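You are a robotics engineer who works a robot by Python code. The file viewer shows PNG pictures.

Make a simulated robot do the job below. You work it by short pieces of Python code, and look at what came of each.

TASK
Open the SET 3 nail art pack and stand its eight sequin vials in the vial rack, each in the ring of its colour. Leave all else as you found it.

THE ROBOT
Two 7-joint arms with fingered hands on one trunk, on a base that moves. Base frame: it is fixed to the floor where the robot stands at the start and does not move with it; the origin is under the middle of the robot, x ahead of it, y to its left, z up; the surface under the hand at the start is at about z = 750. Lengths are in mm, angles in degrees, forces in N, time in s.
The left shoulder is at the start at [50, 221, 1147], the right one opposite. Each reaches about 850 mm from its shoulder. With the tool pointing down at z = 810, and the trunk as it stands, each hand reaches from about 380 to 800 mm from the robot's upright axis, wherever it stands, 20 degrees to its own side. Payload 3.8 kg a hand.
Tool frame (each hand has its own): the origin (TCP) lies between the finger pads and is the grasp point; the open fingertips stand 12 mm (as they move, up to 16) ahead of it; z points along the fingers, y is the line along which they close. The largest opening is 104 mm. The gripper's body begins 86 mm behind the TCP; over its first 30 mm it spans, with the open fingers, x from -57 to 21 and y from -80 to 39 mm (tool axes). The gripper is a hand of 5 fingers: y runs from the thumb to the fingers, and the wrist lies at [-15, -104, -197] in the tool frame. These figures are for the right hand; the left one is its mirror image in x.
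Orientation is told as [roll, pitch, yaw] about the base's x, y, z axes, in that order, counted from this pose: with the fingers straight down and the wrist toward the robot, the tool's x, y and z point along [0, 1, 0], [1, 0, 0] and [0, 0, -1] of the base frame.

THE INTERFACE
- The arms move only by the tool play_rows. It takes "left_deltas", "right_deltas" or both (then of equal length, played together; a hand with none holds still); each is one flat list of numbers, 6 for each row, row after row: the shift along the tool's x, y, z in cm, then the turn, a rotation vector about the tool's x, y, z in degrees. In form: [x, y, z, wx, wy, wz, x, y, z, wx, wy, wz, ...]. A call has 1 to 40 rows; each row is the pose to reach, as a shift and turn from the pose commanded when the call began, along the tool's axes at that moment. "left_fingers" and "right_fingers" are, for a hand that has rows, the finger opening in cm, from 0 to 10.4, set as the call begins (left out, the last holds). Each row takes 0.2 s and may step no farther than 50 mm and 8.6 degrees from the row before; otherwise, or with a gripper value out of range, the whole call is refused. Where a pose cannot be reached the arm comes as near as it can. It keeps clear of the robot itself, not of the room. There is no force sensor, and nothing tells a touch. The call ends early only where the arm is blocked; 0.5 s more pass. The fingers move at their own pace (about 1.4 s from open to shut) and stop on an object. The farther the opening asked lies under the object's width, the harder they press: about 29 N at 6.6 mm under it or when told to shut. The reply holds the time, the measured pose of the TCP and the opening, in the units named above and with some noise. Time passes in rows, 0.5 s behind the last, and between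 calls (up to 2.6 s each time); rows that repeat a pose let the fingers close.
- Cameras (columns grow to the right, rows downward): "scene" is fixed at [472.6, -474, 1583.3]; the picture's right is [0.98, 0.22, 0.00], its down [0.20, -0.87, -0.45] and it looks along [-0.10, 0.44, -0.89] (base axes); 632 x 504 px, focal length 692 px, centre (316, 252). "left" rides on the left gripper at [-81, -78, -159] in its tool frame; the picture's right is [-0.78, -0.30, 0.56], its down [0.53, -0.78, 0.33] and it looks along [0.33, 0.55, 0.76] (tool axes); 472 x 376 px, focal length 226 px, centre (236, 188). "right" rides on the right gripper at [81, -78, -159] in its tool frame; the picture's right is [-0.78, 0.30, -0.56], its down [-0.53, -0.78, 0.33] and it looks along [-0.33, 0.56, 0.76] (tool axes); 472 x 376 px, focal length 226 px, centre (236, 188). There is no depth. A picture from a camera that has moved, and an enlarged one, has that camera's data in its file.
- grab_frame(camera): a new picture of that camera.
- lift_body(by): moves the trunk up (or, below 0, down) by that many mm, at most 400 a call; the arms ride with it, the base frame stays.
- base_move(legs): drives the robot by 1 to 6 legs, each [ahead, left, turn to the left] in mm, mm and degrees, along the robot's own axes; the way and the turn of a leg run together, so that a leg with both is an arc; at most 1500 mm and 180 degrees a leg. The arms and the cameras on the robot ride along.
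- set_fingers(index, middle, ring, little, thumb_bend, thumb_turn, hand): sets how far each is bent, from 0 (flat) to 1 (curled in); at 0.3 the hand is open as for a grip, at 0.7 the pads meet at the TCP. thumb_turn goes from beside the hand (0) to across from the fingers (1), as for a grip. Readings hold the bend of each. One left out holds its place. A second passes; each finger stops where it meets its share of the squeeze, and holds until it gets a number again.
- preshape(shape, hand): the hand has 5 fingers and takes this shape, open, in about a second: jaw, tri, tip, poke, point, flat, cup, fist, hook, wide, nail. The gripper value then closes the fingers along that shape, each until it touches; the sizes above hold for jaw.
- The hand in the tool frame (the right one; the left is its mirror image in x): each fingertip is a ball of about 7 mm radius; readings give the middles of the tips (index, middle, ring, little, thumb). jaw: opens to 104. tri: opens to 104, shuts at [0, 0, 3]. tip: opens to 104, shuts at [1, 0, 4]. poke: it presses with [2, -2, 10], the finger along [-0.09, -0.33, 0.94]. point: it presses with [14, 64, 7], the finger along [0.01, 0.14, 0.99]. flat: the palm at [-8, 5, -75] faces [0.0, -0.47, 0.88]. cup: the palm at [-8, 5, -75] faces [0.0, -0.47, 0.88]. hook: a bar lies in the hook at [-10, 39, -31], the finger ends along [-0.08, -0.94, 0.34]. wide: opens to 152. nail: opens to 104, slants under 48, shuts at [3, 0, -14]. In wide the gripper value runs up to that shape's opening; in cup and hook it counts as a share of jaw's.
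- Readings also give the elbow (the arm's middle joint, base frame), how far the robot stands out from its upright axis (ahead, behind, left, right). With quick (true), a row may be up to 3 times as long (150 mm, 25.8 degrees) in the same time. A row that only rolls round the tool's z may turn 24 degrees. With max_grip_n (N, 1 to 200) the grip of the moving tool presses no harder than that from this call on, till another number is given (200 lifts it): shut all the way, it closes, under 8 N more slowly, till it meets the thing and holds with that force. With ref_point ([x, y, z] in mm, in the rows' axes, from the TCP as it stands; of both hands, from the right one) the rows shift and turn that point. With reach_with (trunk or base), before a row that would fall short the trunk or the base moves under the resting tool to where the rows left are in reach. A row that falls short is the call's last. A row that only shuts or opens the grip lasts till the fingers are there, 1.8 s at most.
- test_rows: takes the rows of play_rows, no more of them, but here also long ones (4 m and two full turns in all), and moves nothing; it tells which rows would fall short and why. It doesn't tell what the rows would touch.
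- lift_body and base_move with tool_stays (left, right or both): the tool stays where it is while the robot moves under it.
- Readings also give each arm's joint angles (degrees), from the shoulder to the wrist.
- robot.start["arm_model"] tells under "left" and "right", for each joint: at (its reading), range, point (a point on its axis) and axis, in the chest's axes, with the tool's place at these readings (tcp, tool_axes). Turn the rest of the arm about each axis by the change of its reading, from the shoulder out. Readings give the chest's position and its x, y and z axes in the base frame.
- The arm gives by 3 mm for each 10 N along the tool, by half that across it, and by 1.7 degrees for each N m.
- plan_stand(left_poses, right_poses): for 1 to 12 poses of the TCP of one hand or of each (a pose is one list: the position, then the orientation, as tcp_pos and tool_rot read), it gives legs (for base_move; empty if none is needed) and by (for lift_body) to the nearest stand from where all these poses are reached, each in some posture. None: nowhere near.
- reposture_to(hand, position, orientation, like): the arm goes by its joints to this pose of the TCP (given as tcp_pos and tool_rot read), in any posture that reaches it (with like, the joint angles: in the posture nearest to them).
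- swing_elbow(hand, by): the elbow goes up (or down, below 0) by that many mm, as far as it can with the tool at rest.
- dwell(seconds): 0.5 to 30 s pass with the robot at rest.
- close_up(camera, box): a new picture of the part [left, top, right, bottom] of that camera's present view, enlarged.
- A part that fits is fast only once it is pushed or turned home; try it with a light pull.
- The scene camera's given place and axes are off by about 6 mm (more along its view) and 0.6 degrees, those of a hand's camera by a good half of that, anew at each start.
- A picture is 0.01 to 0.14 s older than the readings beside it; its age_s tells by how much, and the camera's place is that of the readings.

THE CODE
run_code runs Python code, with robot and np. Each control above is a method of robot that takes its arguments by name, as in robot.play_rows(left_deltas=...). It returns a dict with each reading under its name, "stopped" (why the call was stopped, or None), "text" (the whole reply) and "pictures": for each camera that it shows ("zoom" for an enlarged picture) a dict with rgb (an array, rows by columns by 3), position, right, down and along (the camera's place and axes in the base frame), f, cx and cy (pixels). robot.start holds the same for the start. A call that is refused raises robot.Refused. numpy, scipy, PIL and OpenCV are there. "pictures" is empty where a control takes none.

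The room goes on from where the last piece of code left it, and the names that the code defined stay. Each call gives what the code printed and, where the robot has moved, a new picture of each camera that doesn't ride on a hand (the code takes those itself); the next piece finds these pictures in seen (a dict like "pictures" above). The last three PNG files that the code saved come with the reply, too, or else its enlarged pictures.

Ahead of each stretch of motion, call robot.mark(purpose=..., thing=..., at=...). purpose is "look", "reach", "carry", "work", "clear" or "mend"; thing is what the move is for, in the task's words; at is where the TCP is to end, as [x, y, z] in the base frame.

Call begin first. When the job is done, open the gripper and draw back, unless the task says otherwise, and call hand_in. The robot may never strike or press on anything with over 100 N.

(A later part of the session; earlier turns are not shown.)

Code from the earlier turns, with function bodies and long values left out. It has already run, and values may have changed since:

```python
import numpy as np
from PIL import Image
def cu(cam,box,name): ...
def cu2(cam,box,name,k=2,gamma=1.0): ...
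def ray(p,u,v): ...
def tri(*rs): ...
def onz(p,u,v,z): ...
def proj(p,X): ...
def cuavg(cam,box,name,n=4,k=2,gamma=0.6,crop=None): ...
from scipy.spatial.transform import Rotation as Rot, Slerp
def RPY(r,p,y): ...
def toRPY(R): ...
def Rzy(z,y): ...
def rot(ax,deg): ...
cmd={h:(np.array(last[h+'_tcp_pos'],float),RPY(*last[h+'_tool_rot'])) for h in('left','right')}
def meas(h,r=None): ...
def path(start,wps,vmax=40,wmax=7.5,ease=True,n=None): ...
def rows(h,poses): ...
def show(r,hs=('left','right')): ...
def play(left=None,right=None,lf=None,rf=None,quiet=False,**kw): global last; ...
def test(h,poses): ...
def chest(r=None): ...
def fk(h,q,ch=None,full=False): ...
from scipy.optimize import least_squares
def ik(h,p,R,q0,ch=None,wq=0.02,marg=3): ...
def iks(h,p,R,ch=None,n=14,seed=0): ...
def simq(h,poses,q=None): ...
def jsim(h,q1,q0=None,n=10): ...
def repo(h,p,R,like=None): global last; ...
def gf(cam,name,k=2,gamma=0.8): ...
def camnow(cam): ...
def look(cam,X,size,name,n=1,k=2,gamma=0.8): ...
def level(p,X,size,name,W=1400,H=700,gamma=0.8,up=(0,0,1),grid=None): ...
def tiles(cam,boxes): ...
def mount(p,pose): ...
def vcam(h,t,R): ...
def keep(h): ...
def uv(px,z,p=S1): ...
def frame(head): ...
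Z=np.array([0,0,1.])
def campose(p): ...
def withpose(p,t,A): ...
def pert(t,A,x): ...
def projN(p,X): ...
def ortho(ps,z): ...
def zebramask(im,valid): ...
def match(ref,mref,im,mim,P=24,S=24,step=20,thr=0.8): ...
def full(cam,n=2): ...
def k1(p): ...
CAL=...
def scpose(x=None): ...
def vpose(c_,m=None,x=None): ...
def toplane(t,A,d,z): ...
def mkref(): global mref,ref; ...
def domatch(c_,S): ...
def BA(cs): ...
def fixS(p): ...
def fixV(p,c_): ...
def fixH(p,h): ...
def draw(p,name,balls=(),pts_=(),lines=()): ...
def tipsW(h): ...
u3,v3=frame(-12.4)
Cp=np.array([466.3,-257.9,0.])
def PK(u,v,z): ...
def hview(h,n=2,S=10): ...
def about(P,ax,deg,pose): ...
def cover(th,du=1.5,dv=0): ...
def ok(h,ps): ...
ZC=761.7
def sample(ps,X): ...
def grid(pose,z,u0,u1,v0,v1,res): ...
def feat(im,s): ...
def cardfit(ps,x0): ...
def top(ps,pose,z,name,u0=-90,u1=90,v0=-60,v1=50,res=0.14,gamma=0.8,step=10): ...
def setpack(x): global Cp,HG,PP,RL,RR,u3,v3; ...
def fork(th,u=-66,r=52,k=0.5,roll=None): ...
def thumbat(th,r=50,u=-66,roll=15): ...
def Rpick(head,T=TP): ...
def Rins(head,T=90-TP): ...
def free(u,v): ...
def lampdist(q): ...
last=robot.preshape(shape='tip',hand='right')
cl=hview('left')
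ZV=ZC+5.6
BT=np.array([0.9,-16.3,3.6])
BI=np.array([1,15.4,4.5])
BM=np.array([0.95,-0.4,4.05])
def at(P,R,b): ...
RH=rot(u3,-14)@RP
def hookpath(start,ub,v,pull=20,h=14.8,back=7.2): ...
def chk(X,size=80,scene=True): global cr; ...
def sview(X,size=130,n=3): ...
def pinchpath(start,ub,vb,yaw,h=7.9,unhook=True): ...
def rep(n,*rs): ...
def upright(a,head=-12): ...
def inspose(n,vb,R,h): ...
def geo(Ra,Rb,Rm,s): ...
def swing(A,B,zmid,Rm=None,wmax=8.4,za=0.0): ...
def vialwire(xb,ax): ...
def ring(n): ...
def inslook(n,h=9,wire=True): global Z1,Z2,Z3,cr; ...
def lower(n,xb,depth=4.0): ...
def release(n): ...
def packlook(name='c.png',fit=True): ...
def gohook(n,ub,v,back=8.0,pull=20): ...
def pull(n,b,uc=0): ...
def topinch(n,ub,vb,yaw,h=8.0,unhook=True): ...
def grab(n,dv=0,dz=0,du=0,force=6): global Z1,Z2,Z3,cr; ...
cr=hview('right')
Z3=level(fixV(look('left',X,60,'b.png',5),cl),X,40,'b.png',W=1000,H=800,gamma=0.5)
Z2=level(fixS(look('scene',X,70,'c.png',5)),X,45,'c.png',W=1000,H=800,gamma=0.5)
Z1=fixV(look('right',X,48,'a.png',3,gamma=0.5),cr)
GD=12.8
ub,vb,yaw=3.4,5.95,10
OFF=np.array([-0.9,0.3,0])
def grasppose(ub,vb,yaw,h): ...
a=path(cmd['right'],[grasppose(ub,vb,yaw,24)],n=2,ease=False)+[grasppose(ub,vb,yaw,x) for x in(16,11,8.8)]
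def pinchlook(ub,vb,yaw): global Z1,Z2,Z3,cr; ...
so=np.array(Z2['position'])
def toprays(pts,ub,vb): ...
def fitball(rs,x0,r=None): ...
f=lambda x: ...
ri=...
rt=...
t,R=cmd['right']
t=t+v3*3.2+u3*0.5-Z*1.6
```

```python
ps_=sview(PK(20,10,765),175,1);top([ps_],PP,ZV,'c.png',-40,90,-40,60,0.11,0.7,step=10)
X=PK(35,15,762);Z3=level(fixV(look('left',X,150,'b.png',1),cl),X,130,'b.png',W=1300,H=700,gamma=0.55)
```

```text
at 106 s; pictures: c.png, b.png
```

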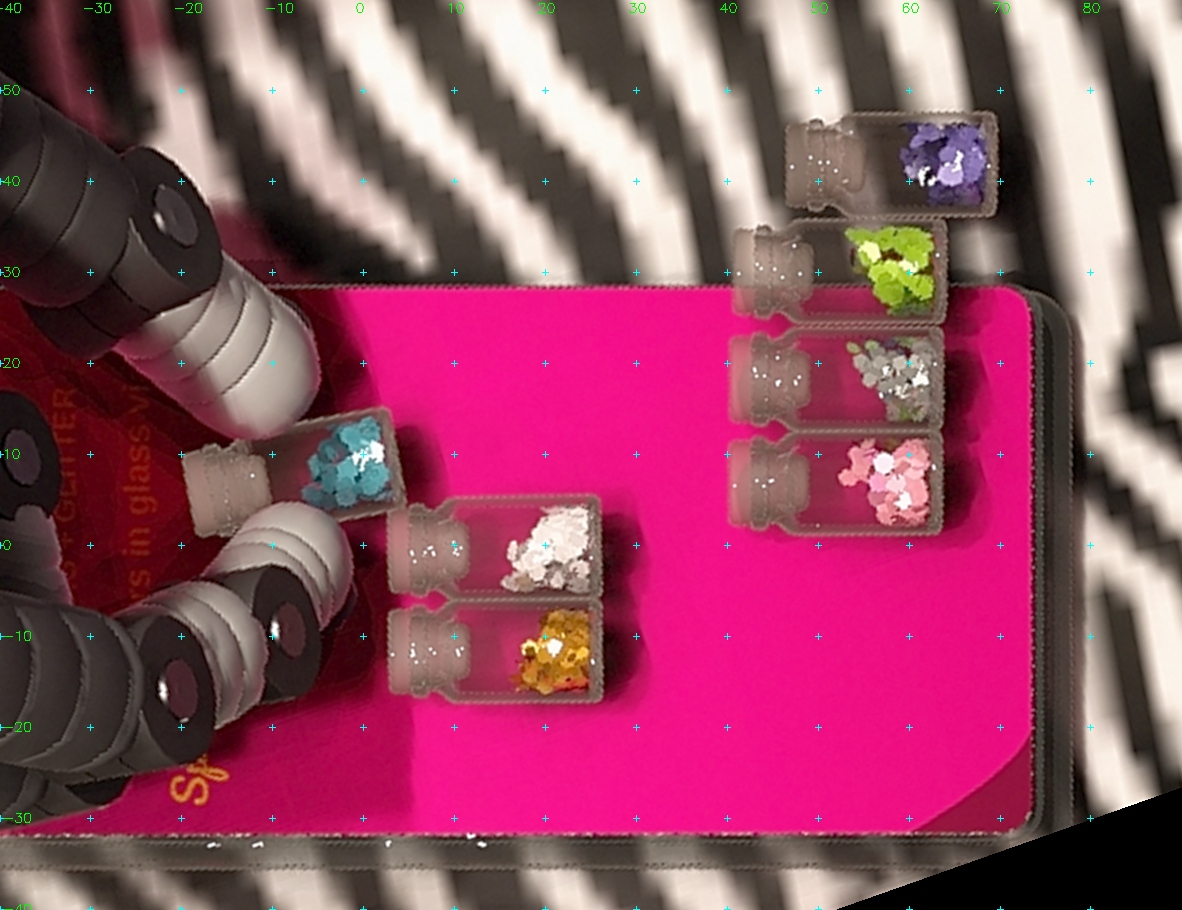

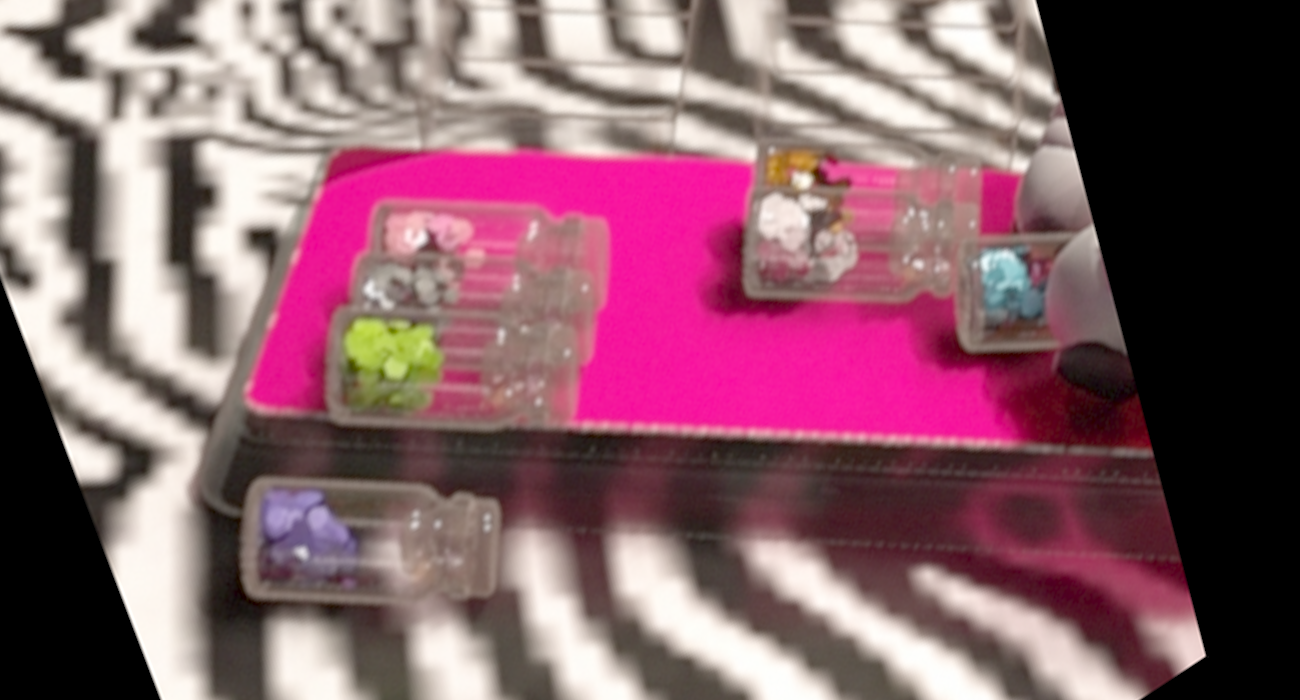

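```python
t,R=cmd['right']
robot.mark(purpose='carry',thing='teal sequin vial',at=[float(x) for x in t+Z*25])
play(right=[(t+Z*z,R) for z in(4,12,20,25)])
print(last['right_fingertips'],last['right_bend'])
def heldlook():
    global cr,Z1,Z2,Z3
    cr=hview('right');t,R=cr['tcp']
    X=t+R@np.array([3,-1,7.5])
    Z1=fixV(look('right',X,48,'a.png',2,gamma=0.6),cr)
    Z2=level(fixS(look('scene',X,70,'b.png',2)),X,45,'b.png',W=800,H=600,gamma=0.6,up=(0,1,0))
    Z3=level(fixV(look('left',X,70,'c.png',2),cl),X,45,'c.png',W=800,H=600,gamma=0.55)
heldlook()
```

```text
t 107.3 stopped None
right [ 454.8 -260.2  795.5] [38.0, 0.1, -86.4] gap 0.0 err [ 1.5  0.2 -1. ] 0.1 q [-1.9, 20.4, -19.9, 125.4, -32.8, -90.9, 120.0] elb [31.2, -312.4, 868.3]
[[1.6, 6.8, 4.4], [-8.5, -4.4, -47.2], [-25.3, -7.4, -55.1], [-36.5, -8.1, -61.9], [0.1, -8.7, 1.9]] [0.68, 0.93, 0.95, 0.96, 0.7, 1.0]
right matches 64 med 0.03 seen TCP - cmd [ 1.2  0.3 -2. ] rot [ 0.02  0.06 -0.  ]
at 107 s; pictures: scene, a.png, b.png, c.png
```

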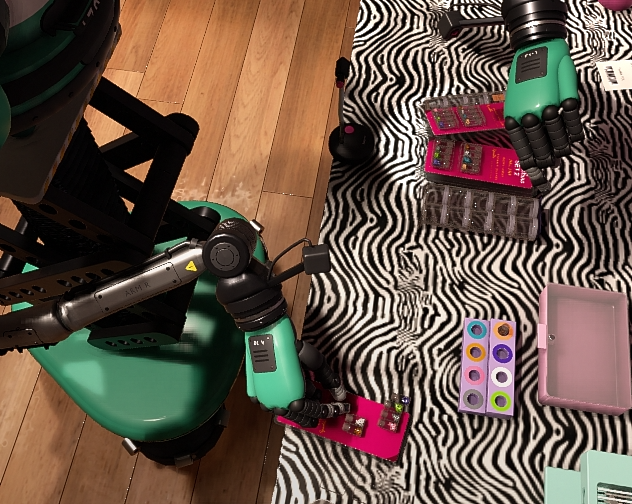

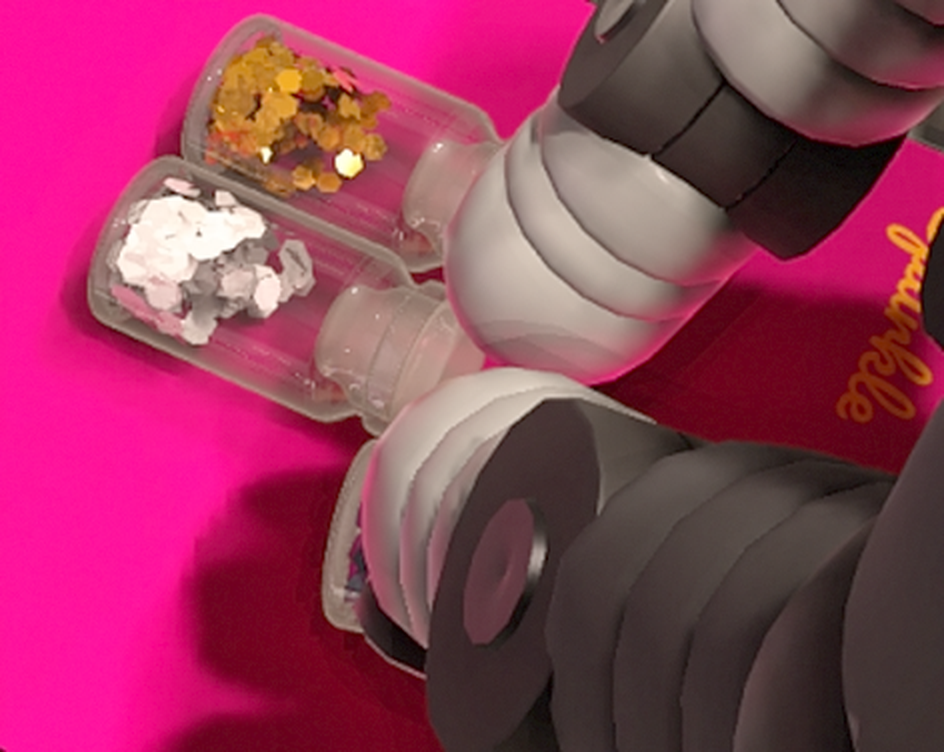

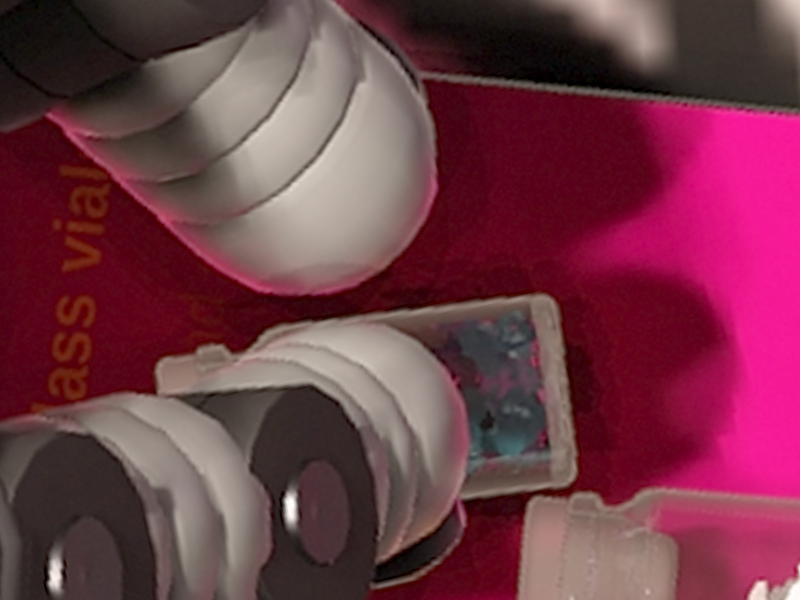

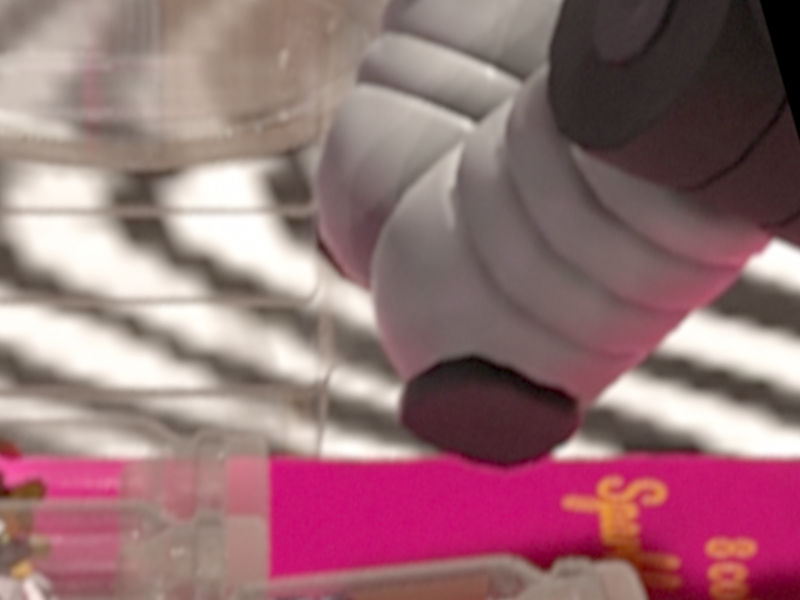

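```python
ps_=sview(PK(20,10,765),175,3);top([ps_],PP,ZV,'c.png',-40,90,-40,60,0.11,0.7,step=10)
tl,Rl=cl['tcp']
X=tl+Rl@np.array([20,10,-25.])
S1=fixS(look('scene',X,130,'b.png',4,gamma=0.45))
d=X-S1['position'];print('view in left tool',(Rl.T@d/np.linalg.norm(d)).round(2))
tips=np.array(last['left_fingertips'])
draw(S1,'b.png',[(tl+Rl@b,7) for b in tips],lines=[[tl+Rl@np.array([x,10,z]) for x in(-20,70)] for z in(0,-10,-20,-30,-40)]+[[tl+Rl@np.array([x,10,z]) for z in(10,-50)] for x in(0,20,40,60)])
p=robot.grab_frame(camera='left')['pictures']['left'];Image.fromarray(((np.array(p['rgb'])/255)**0.6*255).astype(np.uint8)).resize((1180,940),Image.LANCZOS).save('a.png')
```

```text
view in left tool [-0.28 -0.86  0.43]
at 107 s; pictures: c.png, b.png, a.png
```

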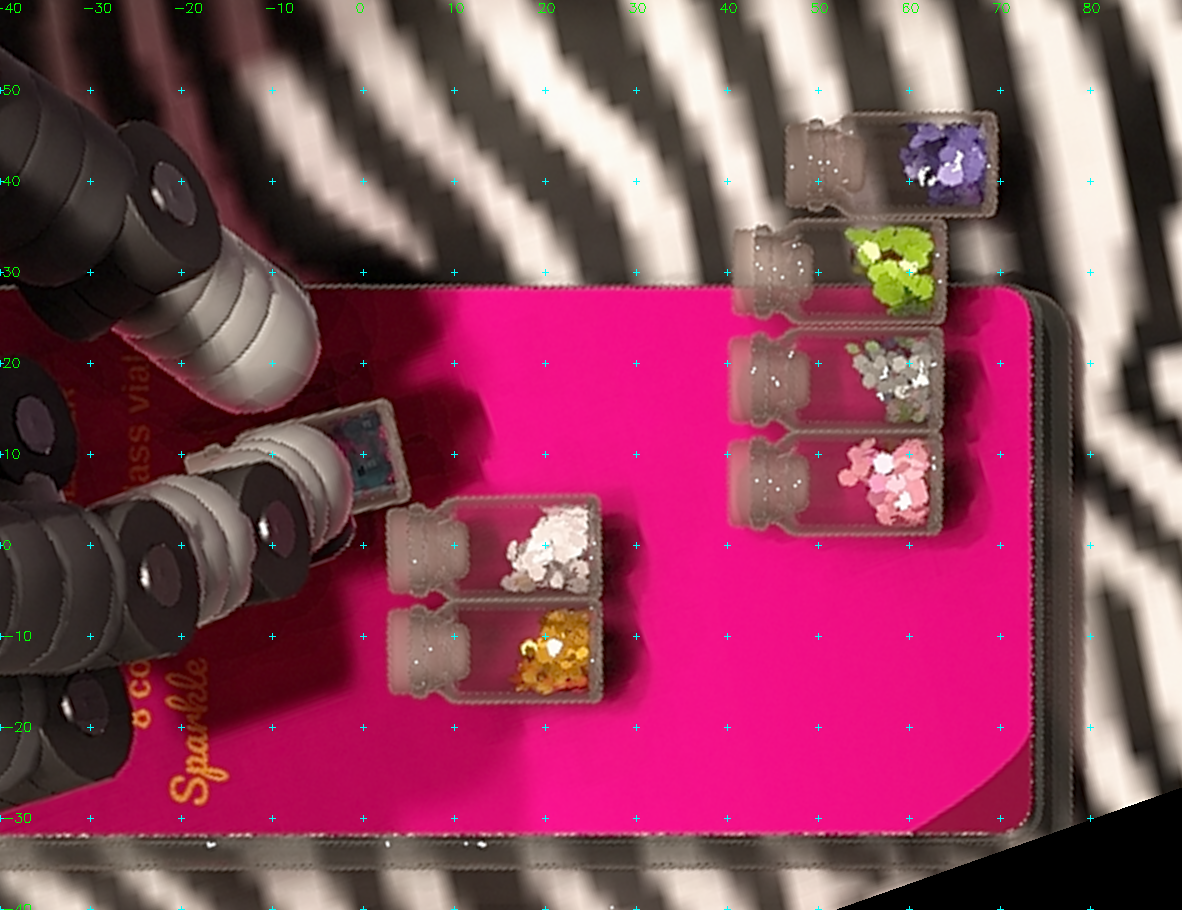

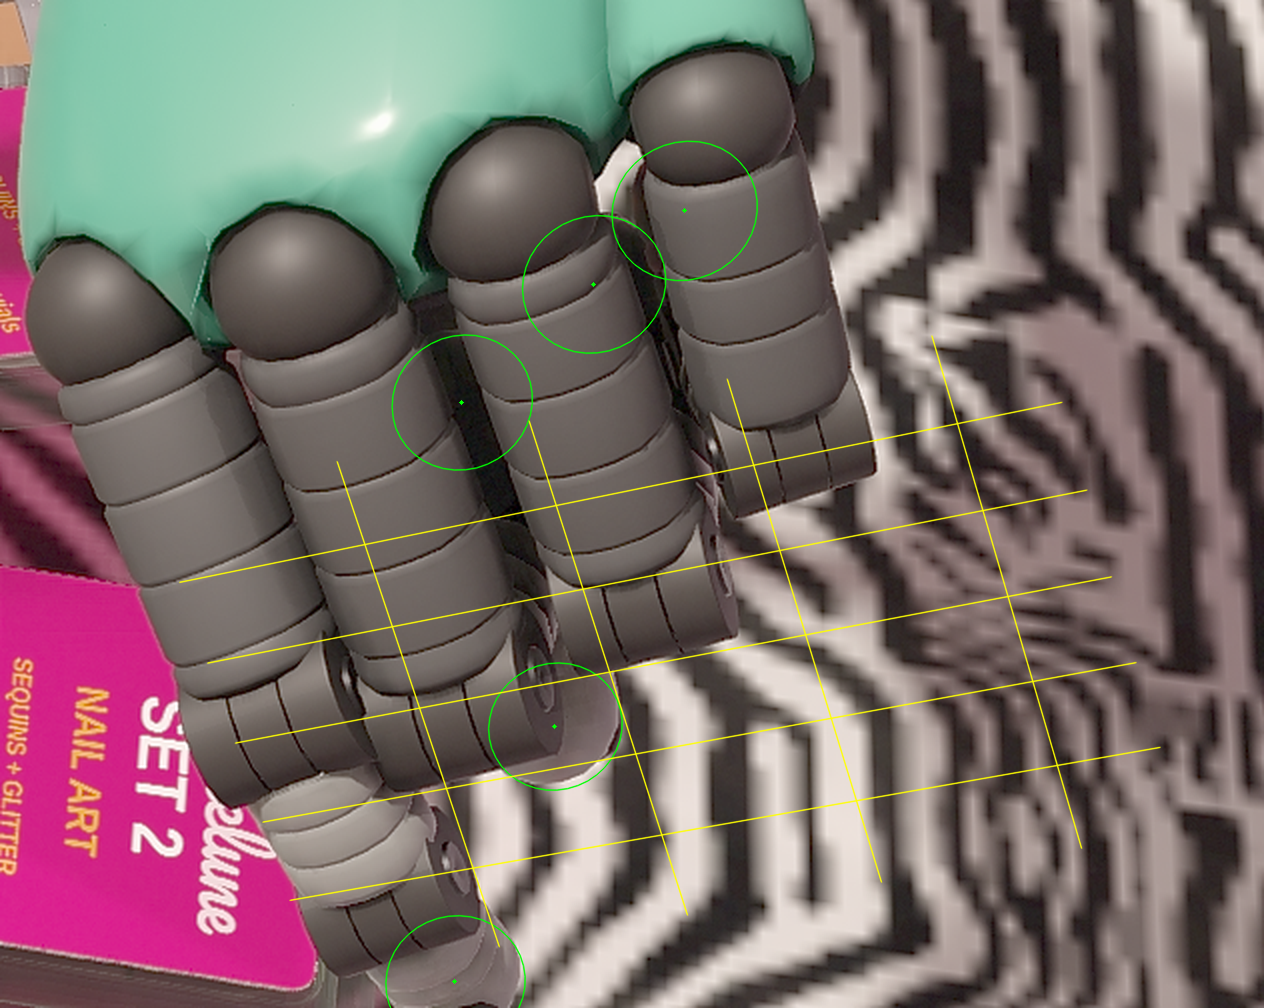

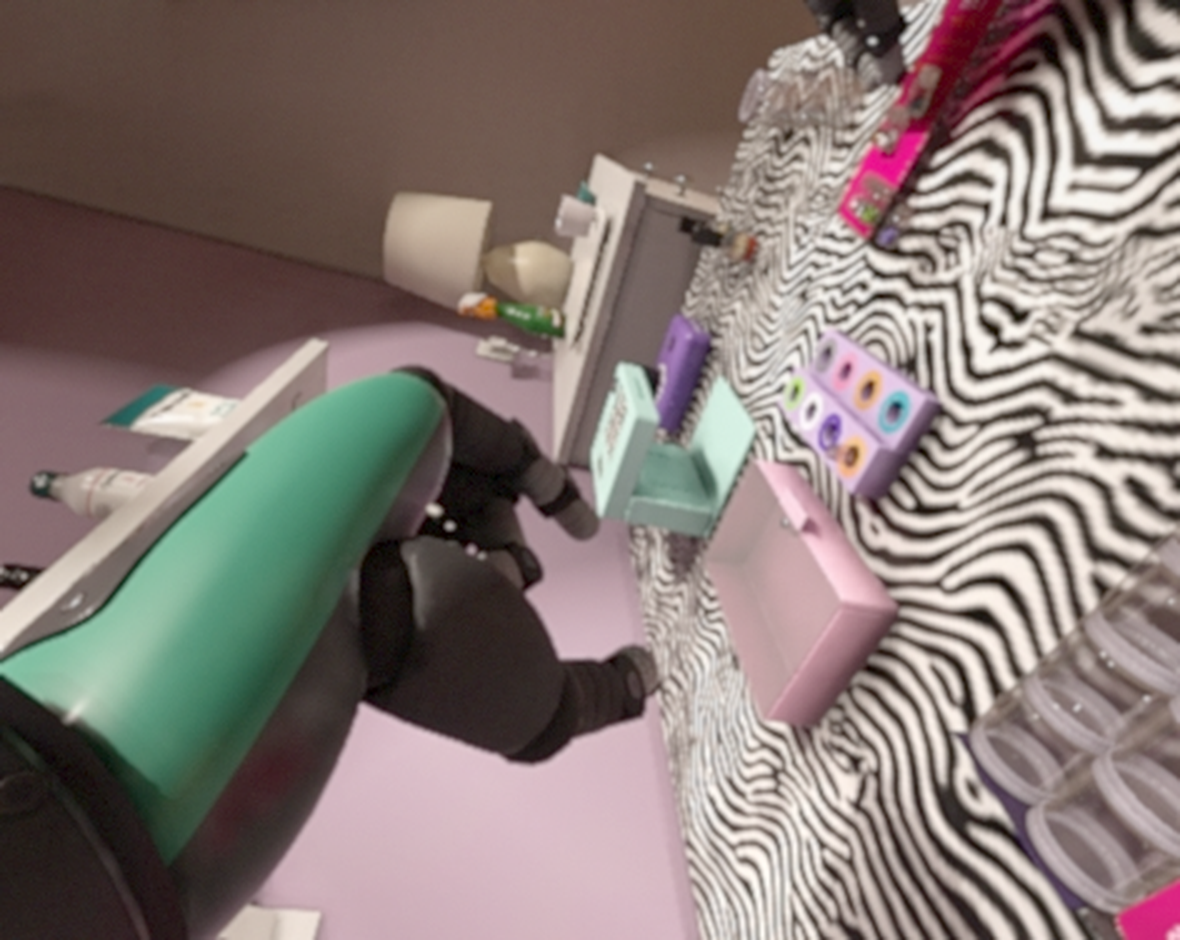

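```python
robot.mark(purpose='mend',thing='teal sequin vial',at=[float(x) for x in cmd['right'][0]])
last=robot.preshape(shape='nail',hand='right');print(last['right_fingertips'],last['right_finger_gap'],last['right_bend'])
play(right=[cmd['right']],rf=20,max_grip_n=200)
print(last['right_fingertips'],last['right_bend'])
cr=hview('right');t,R=cr['tcp'];X=t+R@np.array([2,0,-8.])
Z1=fixV(look('right',X,75,'a.png',3,gamma=0.5),cr)
Z3=level(fixV(look('left',X,90,'b.png',4),cl),X,60,'b.png',W=1000,H=800,gamma=0.5)
Z2=level(fixS(look('scene',X,90,'c.png',4)),X,85,'c.png',W=1000,H=1000,gamma=0.5)
```

```text
[[-0.1, 53.8, 3.9], [-8.5, -4.4, -47.2], [-25.3, -7.4, -55.1], [-36.5, -8.1, -61.9], [-0.6, -56.1, 2.0]] 93.6 [0.33, 0.93, 0.95, 0.96, 0.35, 0.98]
t 110.5 stopped None
right [ 454.7 -260.3  795.1] [37.9, 0.1, -86.4] gap 19.3 err [ 1.4  0.1 -1.4] 0.1 q [-1.9, 20.4, -19.9, 125.3, -32.8, -90.9, 120.0] elb [31.2, -312.4, 868.3]
[[2.5, 16.5, -14.3], [-8.8, -3.0, -48.3], [-25.3, -7.4, -55.1], [-36.5, -8.1, -61.9], [3.6, -16.8, -14.9]] [0.72, 0.93, 0.95, 0.96, 0.5, 1.0]
right matches 63 med 0.03 seen TCP - cmd [ 1.1  0.2 -2.4] rot [ 0.03  0.06 -0.03]
at 111 s; pictures: scene, a.png, b.png, c.png
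```

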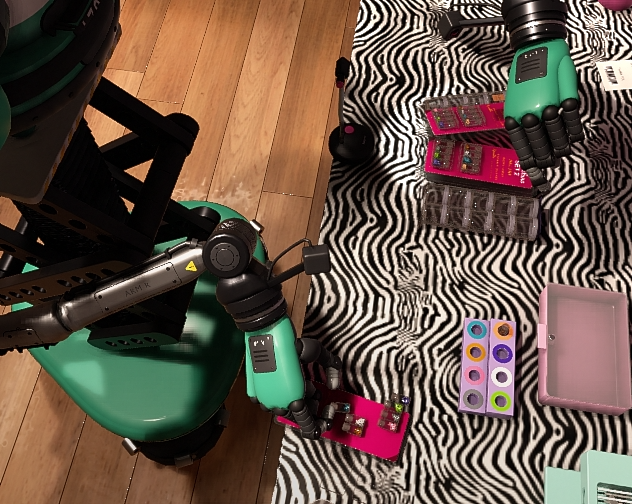

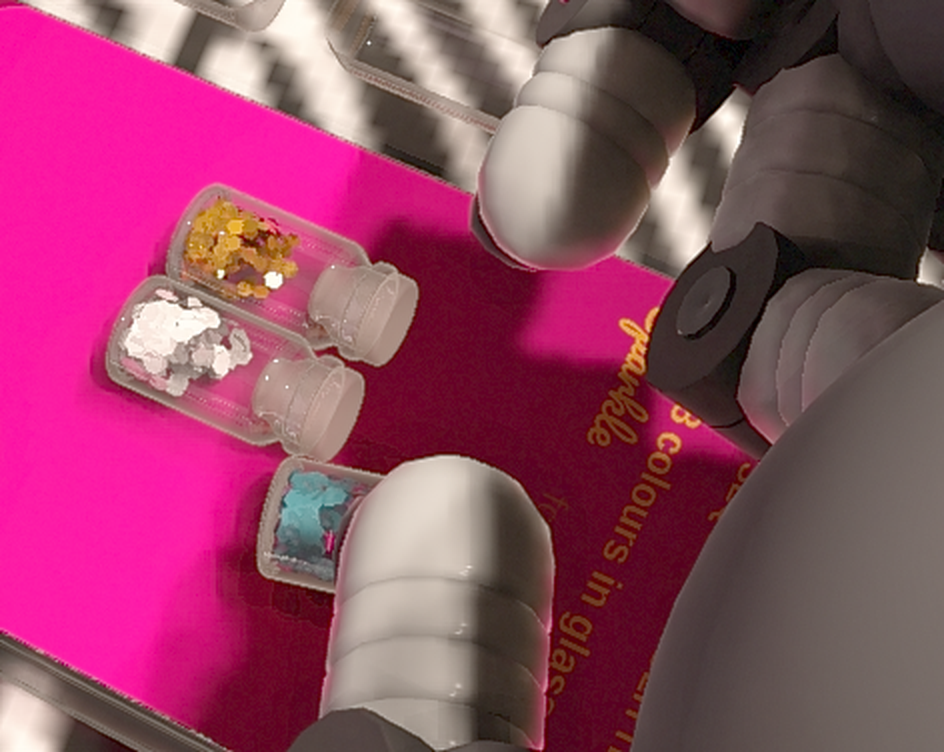

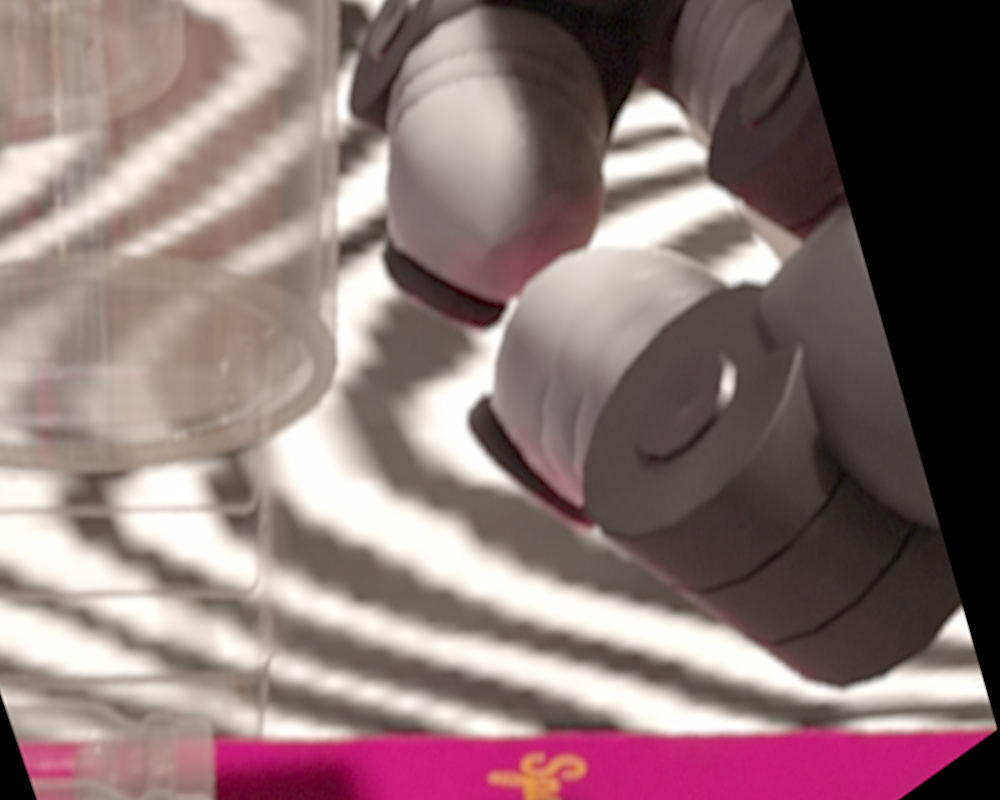

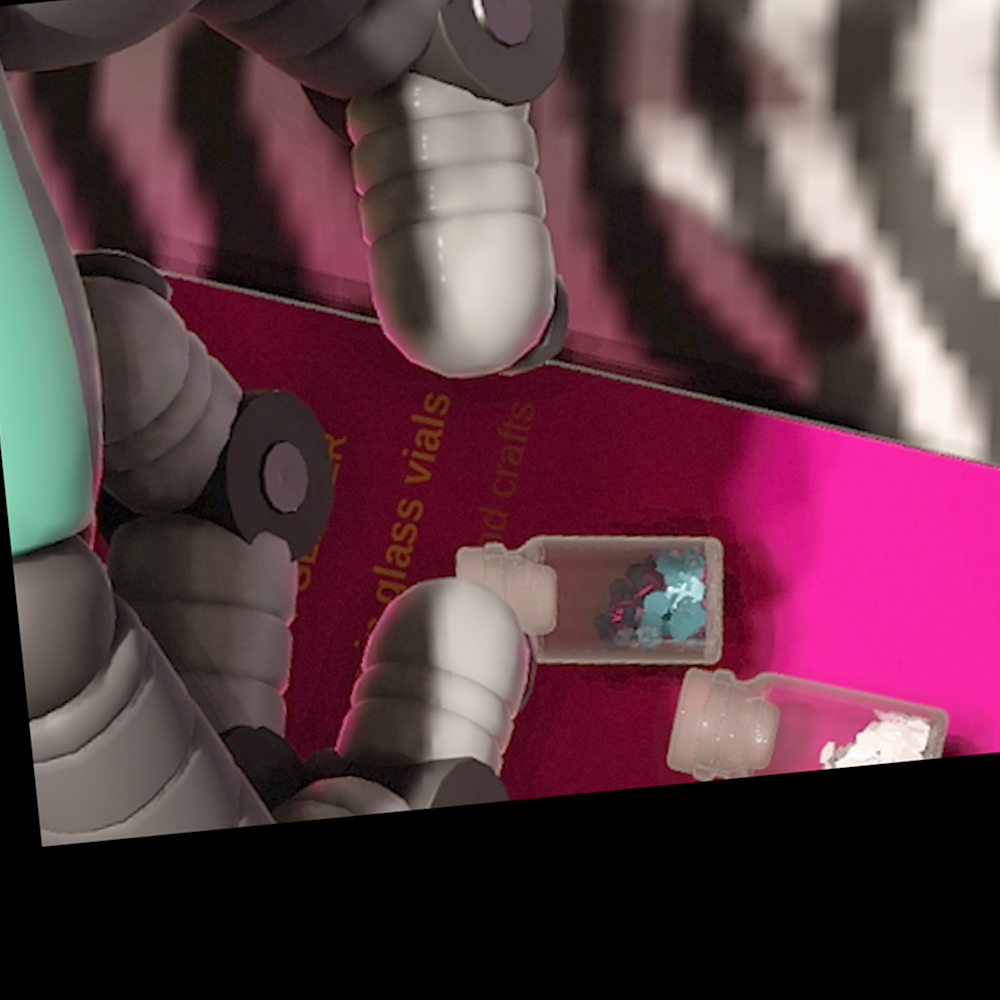

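```python
for c in CAL:
    if c['h']=='right' and 'tcp' in c and 'cmd' in c:
        t,R=c['tcp'];tc,Rc=c['cmd'];m=t+R@BM
        print('ballmid uvh',np.round([(m-Cp)@u3,(m-Cp)@v3,m[2]-ZC],1),'cmd h',round((tc+Rc@BM)[2]-ZC,1),'seen-cmd',(t-tc).round(1),'read-cmd',(c['reading'][0]-tc).round(1),'tilt',np.degrees(np.arccos(-R[2,2])).round(0),'roll',np.degrees(np.arcsin(R[2,1])).round(1))
print(robot.start['text'][:1500] if 'text' in robot.start else robot.start.keys())
```

```text
ballmid uvh [14.8  7.7 28.2] cmd h 29.2 seen-cmd [ 0.9 -0.6 -1. ] read-cmd [-1.4  0.5  0.6] tilt 0.0 roll 0.1
ballmid uvh [14.6  8.8  6.6] cmd h 8.2 seen-cmd [ 1.3  0.4 -1.7] read-cmd [ 0.1  0.5 -0.6] tilt 0.0 roll 0.1
ballmid uvh [14.6  8.  19.2] cmd h 20.2 seen-cmd [ 1.2 -0.4 -1. ] read-cmd [-0.4 -0.9  0.9] tilt 0.0 roll 0.1
ballmid uvh [14.8  8.9  4.3] cmd h 0.4 seen-cmd [1.5 0.4 3.9] read-cmd [0.1 0.7 5.1] tilt 1.0 roll 1.1
ballmid uvh [16.3  7.7  9.6] cmd h 12.7 seen-cmd [ 1.8 -0.8 -3.2] read-cmd [ 0.1  0.6 -0.9] tilt 1.0 roll 1.3
ballmid uvh [15.8  1.8 20.7] cmd h 22.1 seen-cmd [ 1.4  1.5 -1.4] read-cmd [0. 0. 0.] tilt 30.0 roll 29.8
ballmid uvh [  7.9 -64.4 131.6] cmd h 134.3 seen-cmd [ 1.9  0.9 -2.7] read-cmd [ 0.8  1.1 -1.8] tilt 12.0 roll 12.1
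ballmid uvh [  7.9 -64.  131.4] cmd h 134.3 seen-cmd [ 2.   1.3 -2.9] read-cmd [ 0.8  1.4 -2. ] tilt 12.0 roll 12.0
ballmid uvh [31.7 33.6 33.6] cmd h 35.7 seen-cmd [ 0.5  0.1 -2.1] read-cmd [ 1.   0.9 -0.6] tilt 38.0 roll -0.1
ballmid uvh [33.2  1.5 16.7] cmd h 18.3 seen-cmd [-0.5 -0.4 -1.6] read-cmd [-0.8 -1.  -0.1] tilt 40.0 roll 13.8
ballmid uvh [13.1  1.6 16.8] cmd h 18.3 seen-cmd [ 0.4 -0.4 -1.5] read-cmd [-0.6 -1.   0.3] tilt 40.0 roll 13.8
ballmid uvh [-8.8 16.1  7.3] cmd h 7.9 seen-cmd [ 0.7  0.4 -0.6] read-cmd [0.2 0.8 0.1] tilt 38.0 roll -0.1
ballmid uvh [-9.1 16.3 31.1] cmd h 32.9 seen-cmd [ 0.5  0.6 -1.8] read-cmd [ 0.7 -0.4 -0.5] tilt 38.0 roll -0.1
ballmid uvh [155.1 167.1  35.1] cmd h 35.9 seen-cmd [ 2.5 -0.8 -0.8] read-cmd [ 0.9 -0.2  0.4] tilt 49.0 roll 5.1
ballmid uvh [152.9 167.4  21.8] cmd h 22.8 seen-cmd [ 2.4 -0.9 -1. ] read-cmd [ 0.6 -0.7 -1.7] tilt 49.0 roll 5.2
ballmid uvh [34.2 -8.8 16.8] cmd h 18.3 seen-cmd [ 0.3  0.4 -1.5] read-cmd [-0.2  0.7  0.7] tilt 40.0 roll 13.9
ballmid uvh [-7.4  4.9  7.6] cmd h 8.0 seen-cmd [ 0.5  1.  -0.4] read-cmd [-0.2  0.3  1.9] tilt 38.0 roll -0.0
ballmid uvh [-6.7  3.1 31.1] cmd h 32.5 seen-cmd [ 1.  -0.3 -1.4] read-cmd [-0.5 -0.1  0.6] tilt 38.0 roll -0.0
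ballmid uvh [-6.7  3.1 31.1] cmd h 32.5 seen-cmd [ 1.  -0.3 -1.4] read-cmd [-0.5 -0.1  0.6] tilt 38.0 roll -0.0
ballmid uvh [-9.3  4.   7.7] cmd h 8.8 seen-cmd [ 0.8  0.  -1.1] read-cmd [ 0.9 -0.3  0.3] tilt 38.0 roll 0.0
ballmid uvh [-8.8  7.3  6.9] cmd h 7.2 seen-cmd [ 0.8  0.1 -0.3] read-cmd [ 0.8 -0.6  1.7] tilt 38.0 roll 0.0
ballmid uvh [-8.5  7.5 30.2] cmd h 32.2 seen-cmd [ 1.2  0.3 -2. ] read-cmd [ 1.5  0.2 -1. ] tilt 38.0 roll -0.0
ballmid uvh [-8.5  7.4 29.8] cmd h 32.2 seen-cmd [ 1.1  0.2 -2.4] read-cmd [ 1.4  0.1 -1.4] tilt 38.0 roll -0.0
clock: 0.0
left_tcp_pos: [493.9, -51.7, 1067.2]
left_tool_rot: [0.0, 0.0, 0.1]
left_finger_gap: 103.9
left_shape: jaw
left_bend: [0.3, 0.3, 0.3, 0.3, 0.3, 0.97]
left_fingertips: [[-6.6, 58.2, 3.4], [10.4, 59.0, 4.6], [28.7, 60.5, -0.4], [43.3, 57.3, -19.9], [-0.2, -59.2, 1.7]]
left_joint angles: [80.9, 6.1, -53.4, 100.7, 35.1, -115.1, 62.7]
left_elbow: [335.4, 226.8, 1076.2]
right_tcp_pos: [384.6, -398.8, 966.7]
right_tool_rot: [0.0, 0.0, 0.0]
right_finger_gap: 103.9
right_shape: jaw
right_bend: [0.3, 0.3, 0.3, 0.3, 0.3, 0.97]
right_fingertips: [[5.7, 57.8, 3.4], [-11.3, 59.3, 4.2], [-28.6, 58.7, 0.1], [-42.9, 57.5, -18.5], [0.0, -59.2, 2.4]]
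right_joint angles: [37.3, 129.2, -43.5, 133.4, 93.0, -27.6, 27.7]
right_elbow: [-14.4, -459.5, 1304.3]
trunk travel left (down, up): [-225.0, 231.0]
robot x, y, heading: [3.7, -6.8, 0.2]
stands out: [570.0, 316.0, 295.0, 532.0]
chest position: [10.0, 0.0, 1152.1]
chest axes: [[0.99, 0.0, -0.141], [0.0, 1.0, 0.0001], [0.141, -0.0001, 0.99]]
at 111 s; pictures: none, as the robot has not moved
```

```python
X=PK(60,30,762)
Z3=level(fixV(look('left',X,75,'b.png',8),cl),X,55,'b.png',W=1200,H=800,gamma=0.45)
Z2=level(fixS(look('scene',X,75,'c.png',6)),X,60,'c.png',W=1100,H=900,gamma=0.45)
Z1=level(fixV(look('right',X,90,'a.png',5),cr),X,65,'a.png',W=1100,H=900,gamma=0.45)
for p in (Z1,Z2,Z3):
    d=X-p['position'];d/=np.linalg.norm(d);print(np.round([d@u3,d@v3,d[2]],2))
```

```text
[ 0.48 -0.18 -0.86]
[ 0.03  0.27 -0.96]
[ 0.14 -0.86 -0.48]
at 111 s; pictures: b.png, c.png, a.png
```

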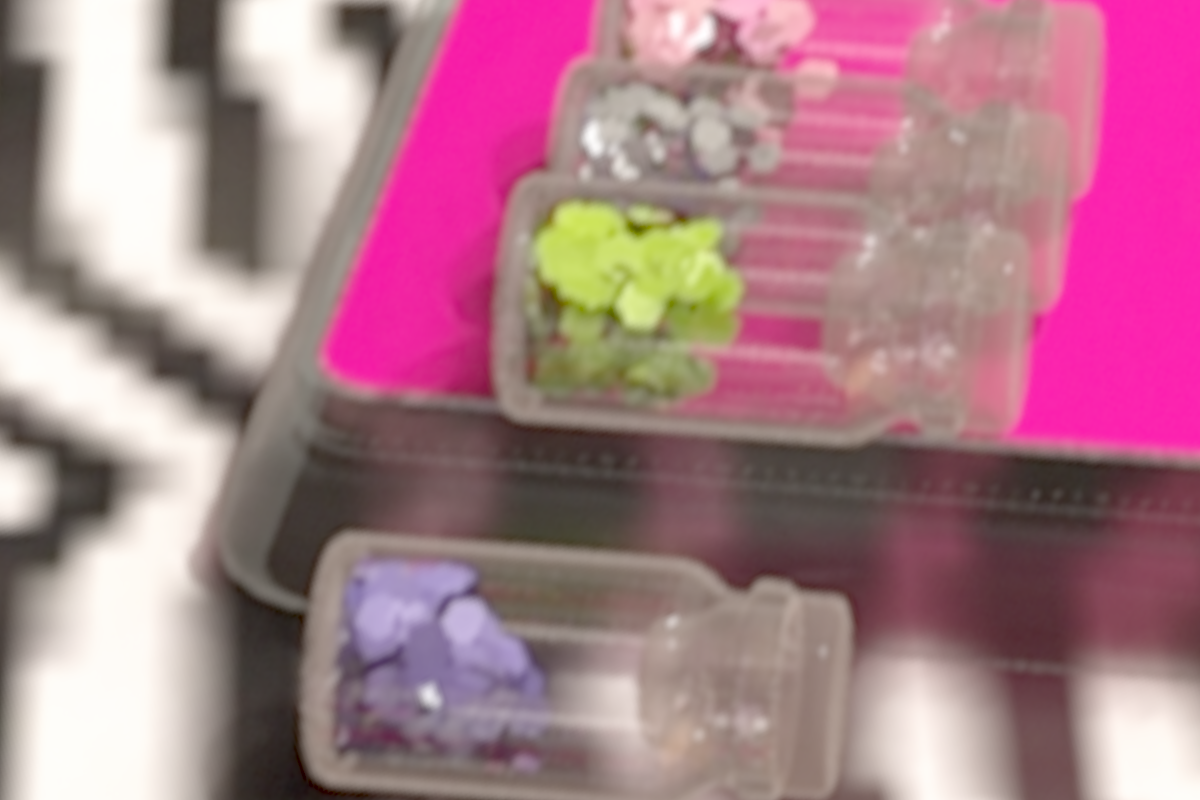

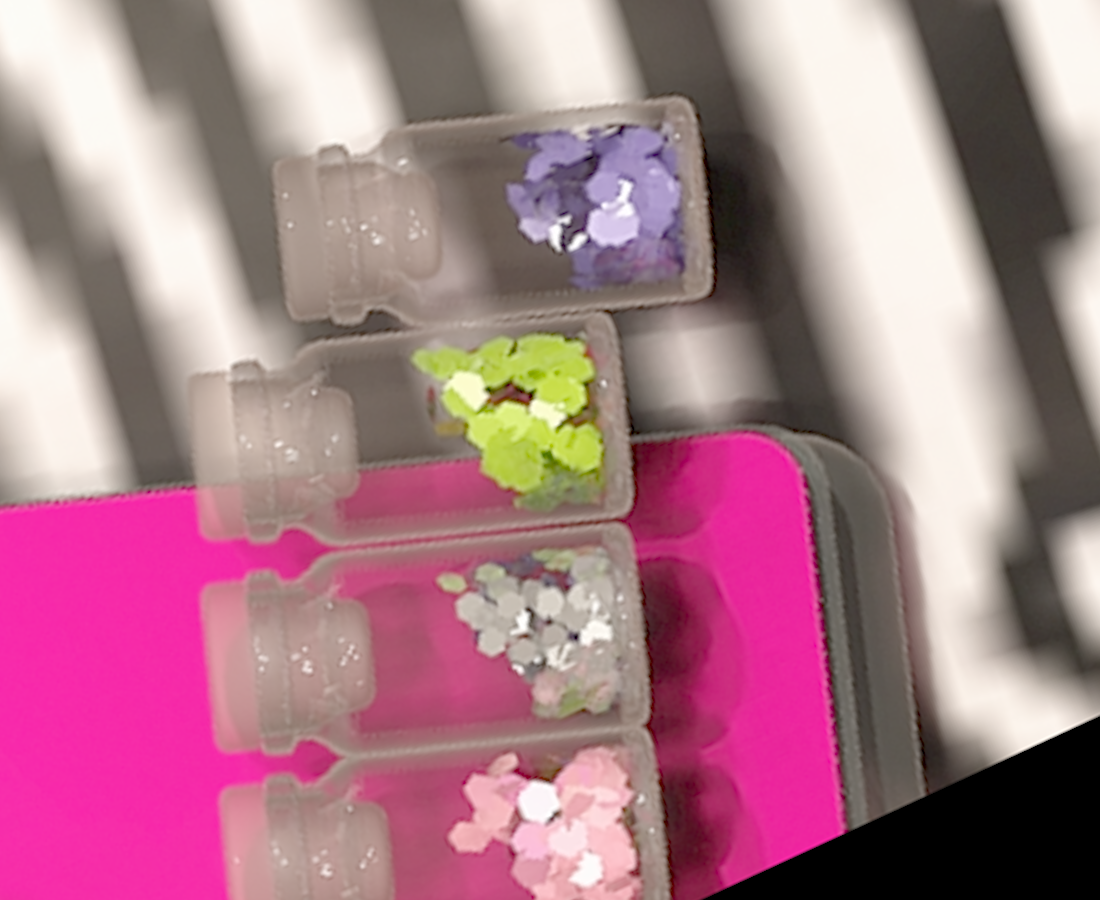

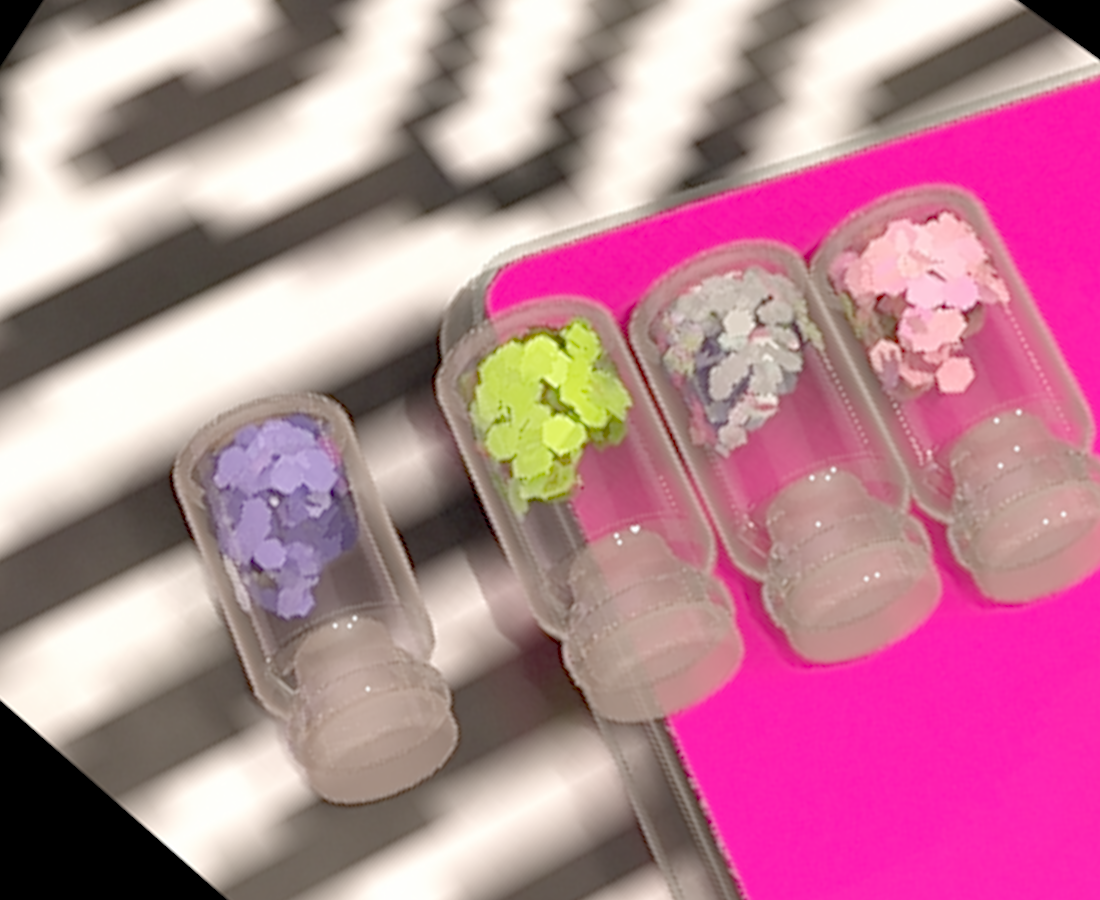

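```python
def Rroll(head,T,roll):
    u,v=frame(head);return Rot.from_rotvec(u*np.radians(roll)).as_matrix()@Rpick(head,T)
print(np.round(Rroll(PP[2],38,-14)-RH,3).max())
Rp=Rroll(PP[2],33,-14);T40=np.array([0.6,-27.5,2.6])
W=lambda v,h:at(PK(54.0,v,ZC+h)+OFF,Rp,T40)
a=path(cmd['right'],[W(47.5,24)],vmax=22,wmax=6)+[W(47.5,16),W(47,11.5),W(46,10)]
b=[W(v,9.9) for v in(43,38.5,33.5,28.5,24.5,23)]+[W(25,16),W(25,26)]
print(len(a),ok('right',a+b))
t,R=a[-1]
for n,p in dict(index=[1,26.5,3],ringDIP=[-37,-10,-26],midDIP=[-19,-10,-17],littleDIP=[-55,-5,-44]).items():
    x=t+R@np.array(p);print(n,np.round([(x-Cp)@u3,(x-Cp)@v3,x[2]-ZC],1))
robot.mark(purpose='mend',thing='green sequin vial',at=[float(x) for x in a[-1][0]])
last=robot.preshape(shape='tip',hand='right')
play(right=a,rf=40)
X=PK(55,36,766)
Z3=level(fixV(look('left',X,90,'b.png',2),cl),X,70,'b.png',W=1100,H=750,gamma=0.5)
ps_=sview(PK(50,20,765),120,2);top([ps_],PP,ZV,'c.png',10,85,-25,60,0.09,0.6,step=5)
cr=hview('right');Z1=fixV(look('right',X,70,'a.png',2,gamma=0.55),cr)
```

```text
0.0
8 True
index [53.6 -6.2 22.9]
ringDIP [ 6.  30.1 17.6]
midDIP [26.  30.6 19.8]
littleDIP [-18.9  26.5  24. ]
t 113.5 stopped None
right [ 519.2 -252.7  780.4] [32.9, -13.8, -96.4] gap 39.2 err [0.9 1.  0.2] 0.2 q [18.4, 10.3, -28.4, 98.2, -46.7, -101.4, 120.2] elb [130.2, -257.3, 866.6]
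right matches 37 med 0.03 seen TCP - cmd [-0.1 -0.  -1.5] rot [ 0.24  0.15 -0.07]
at 114 s; pictures: scene, b.png, c.png, a.png
```

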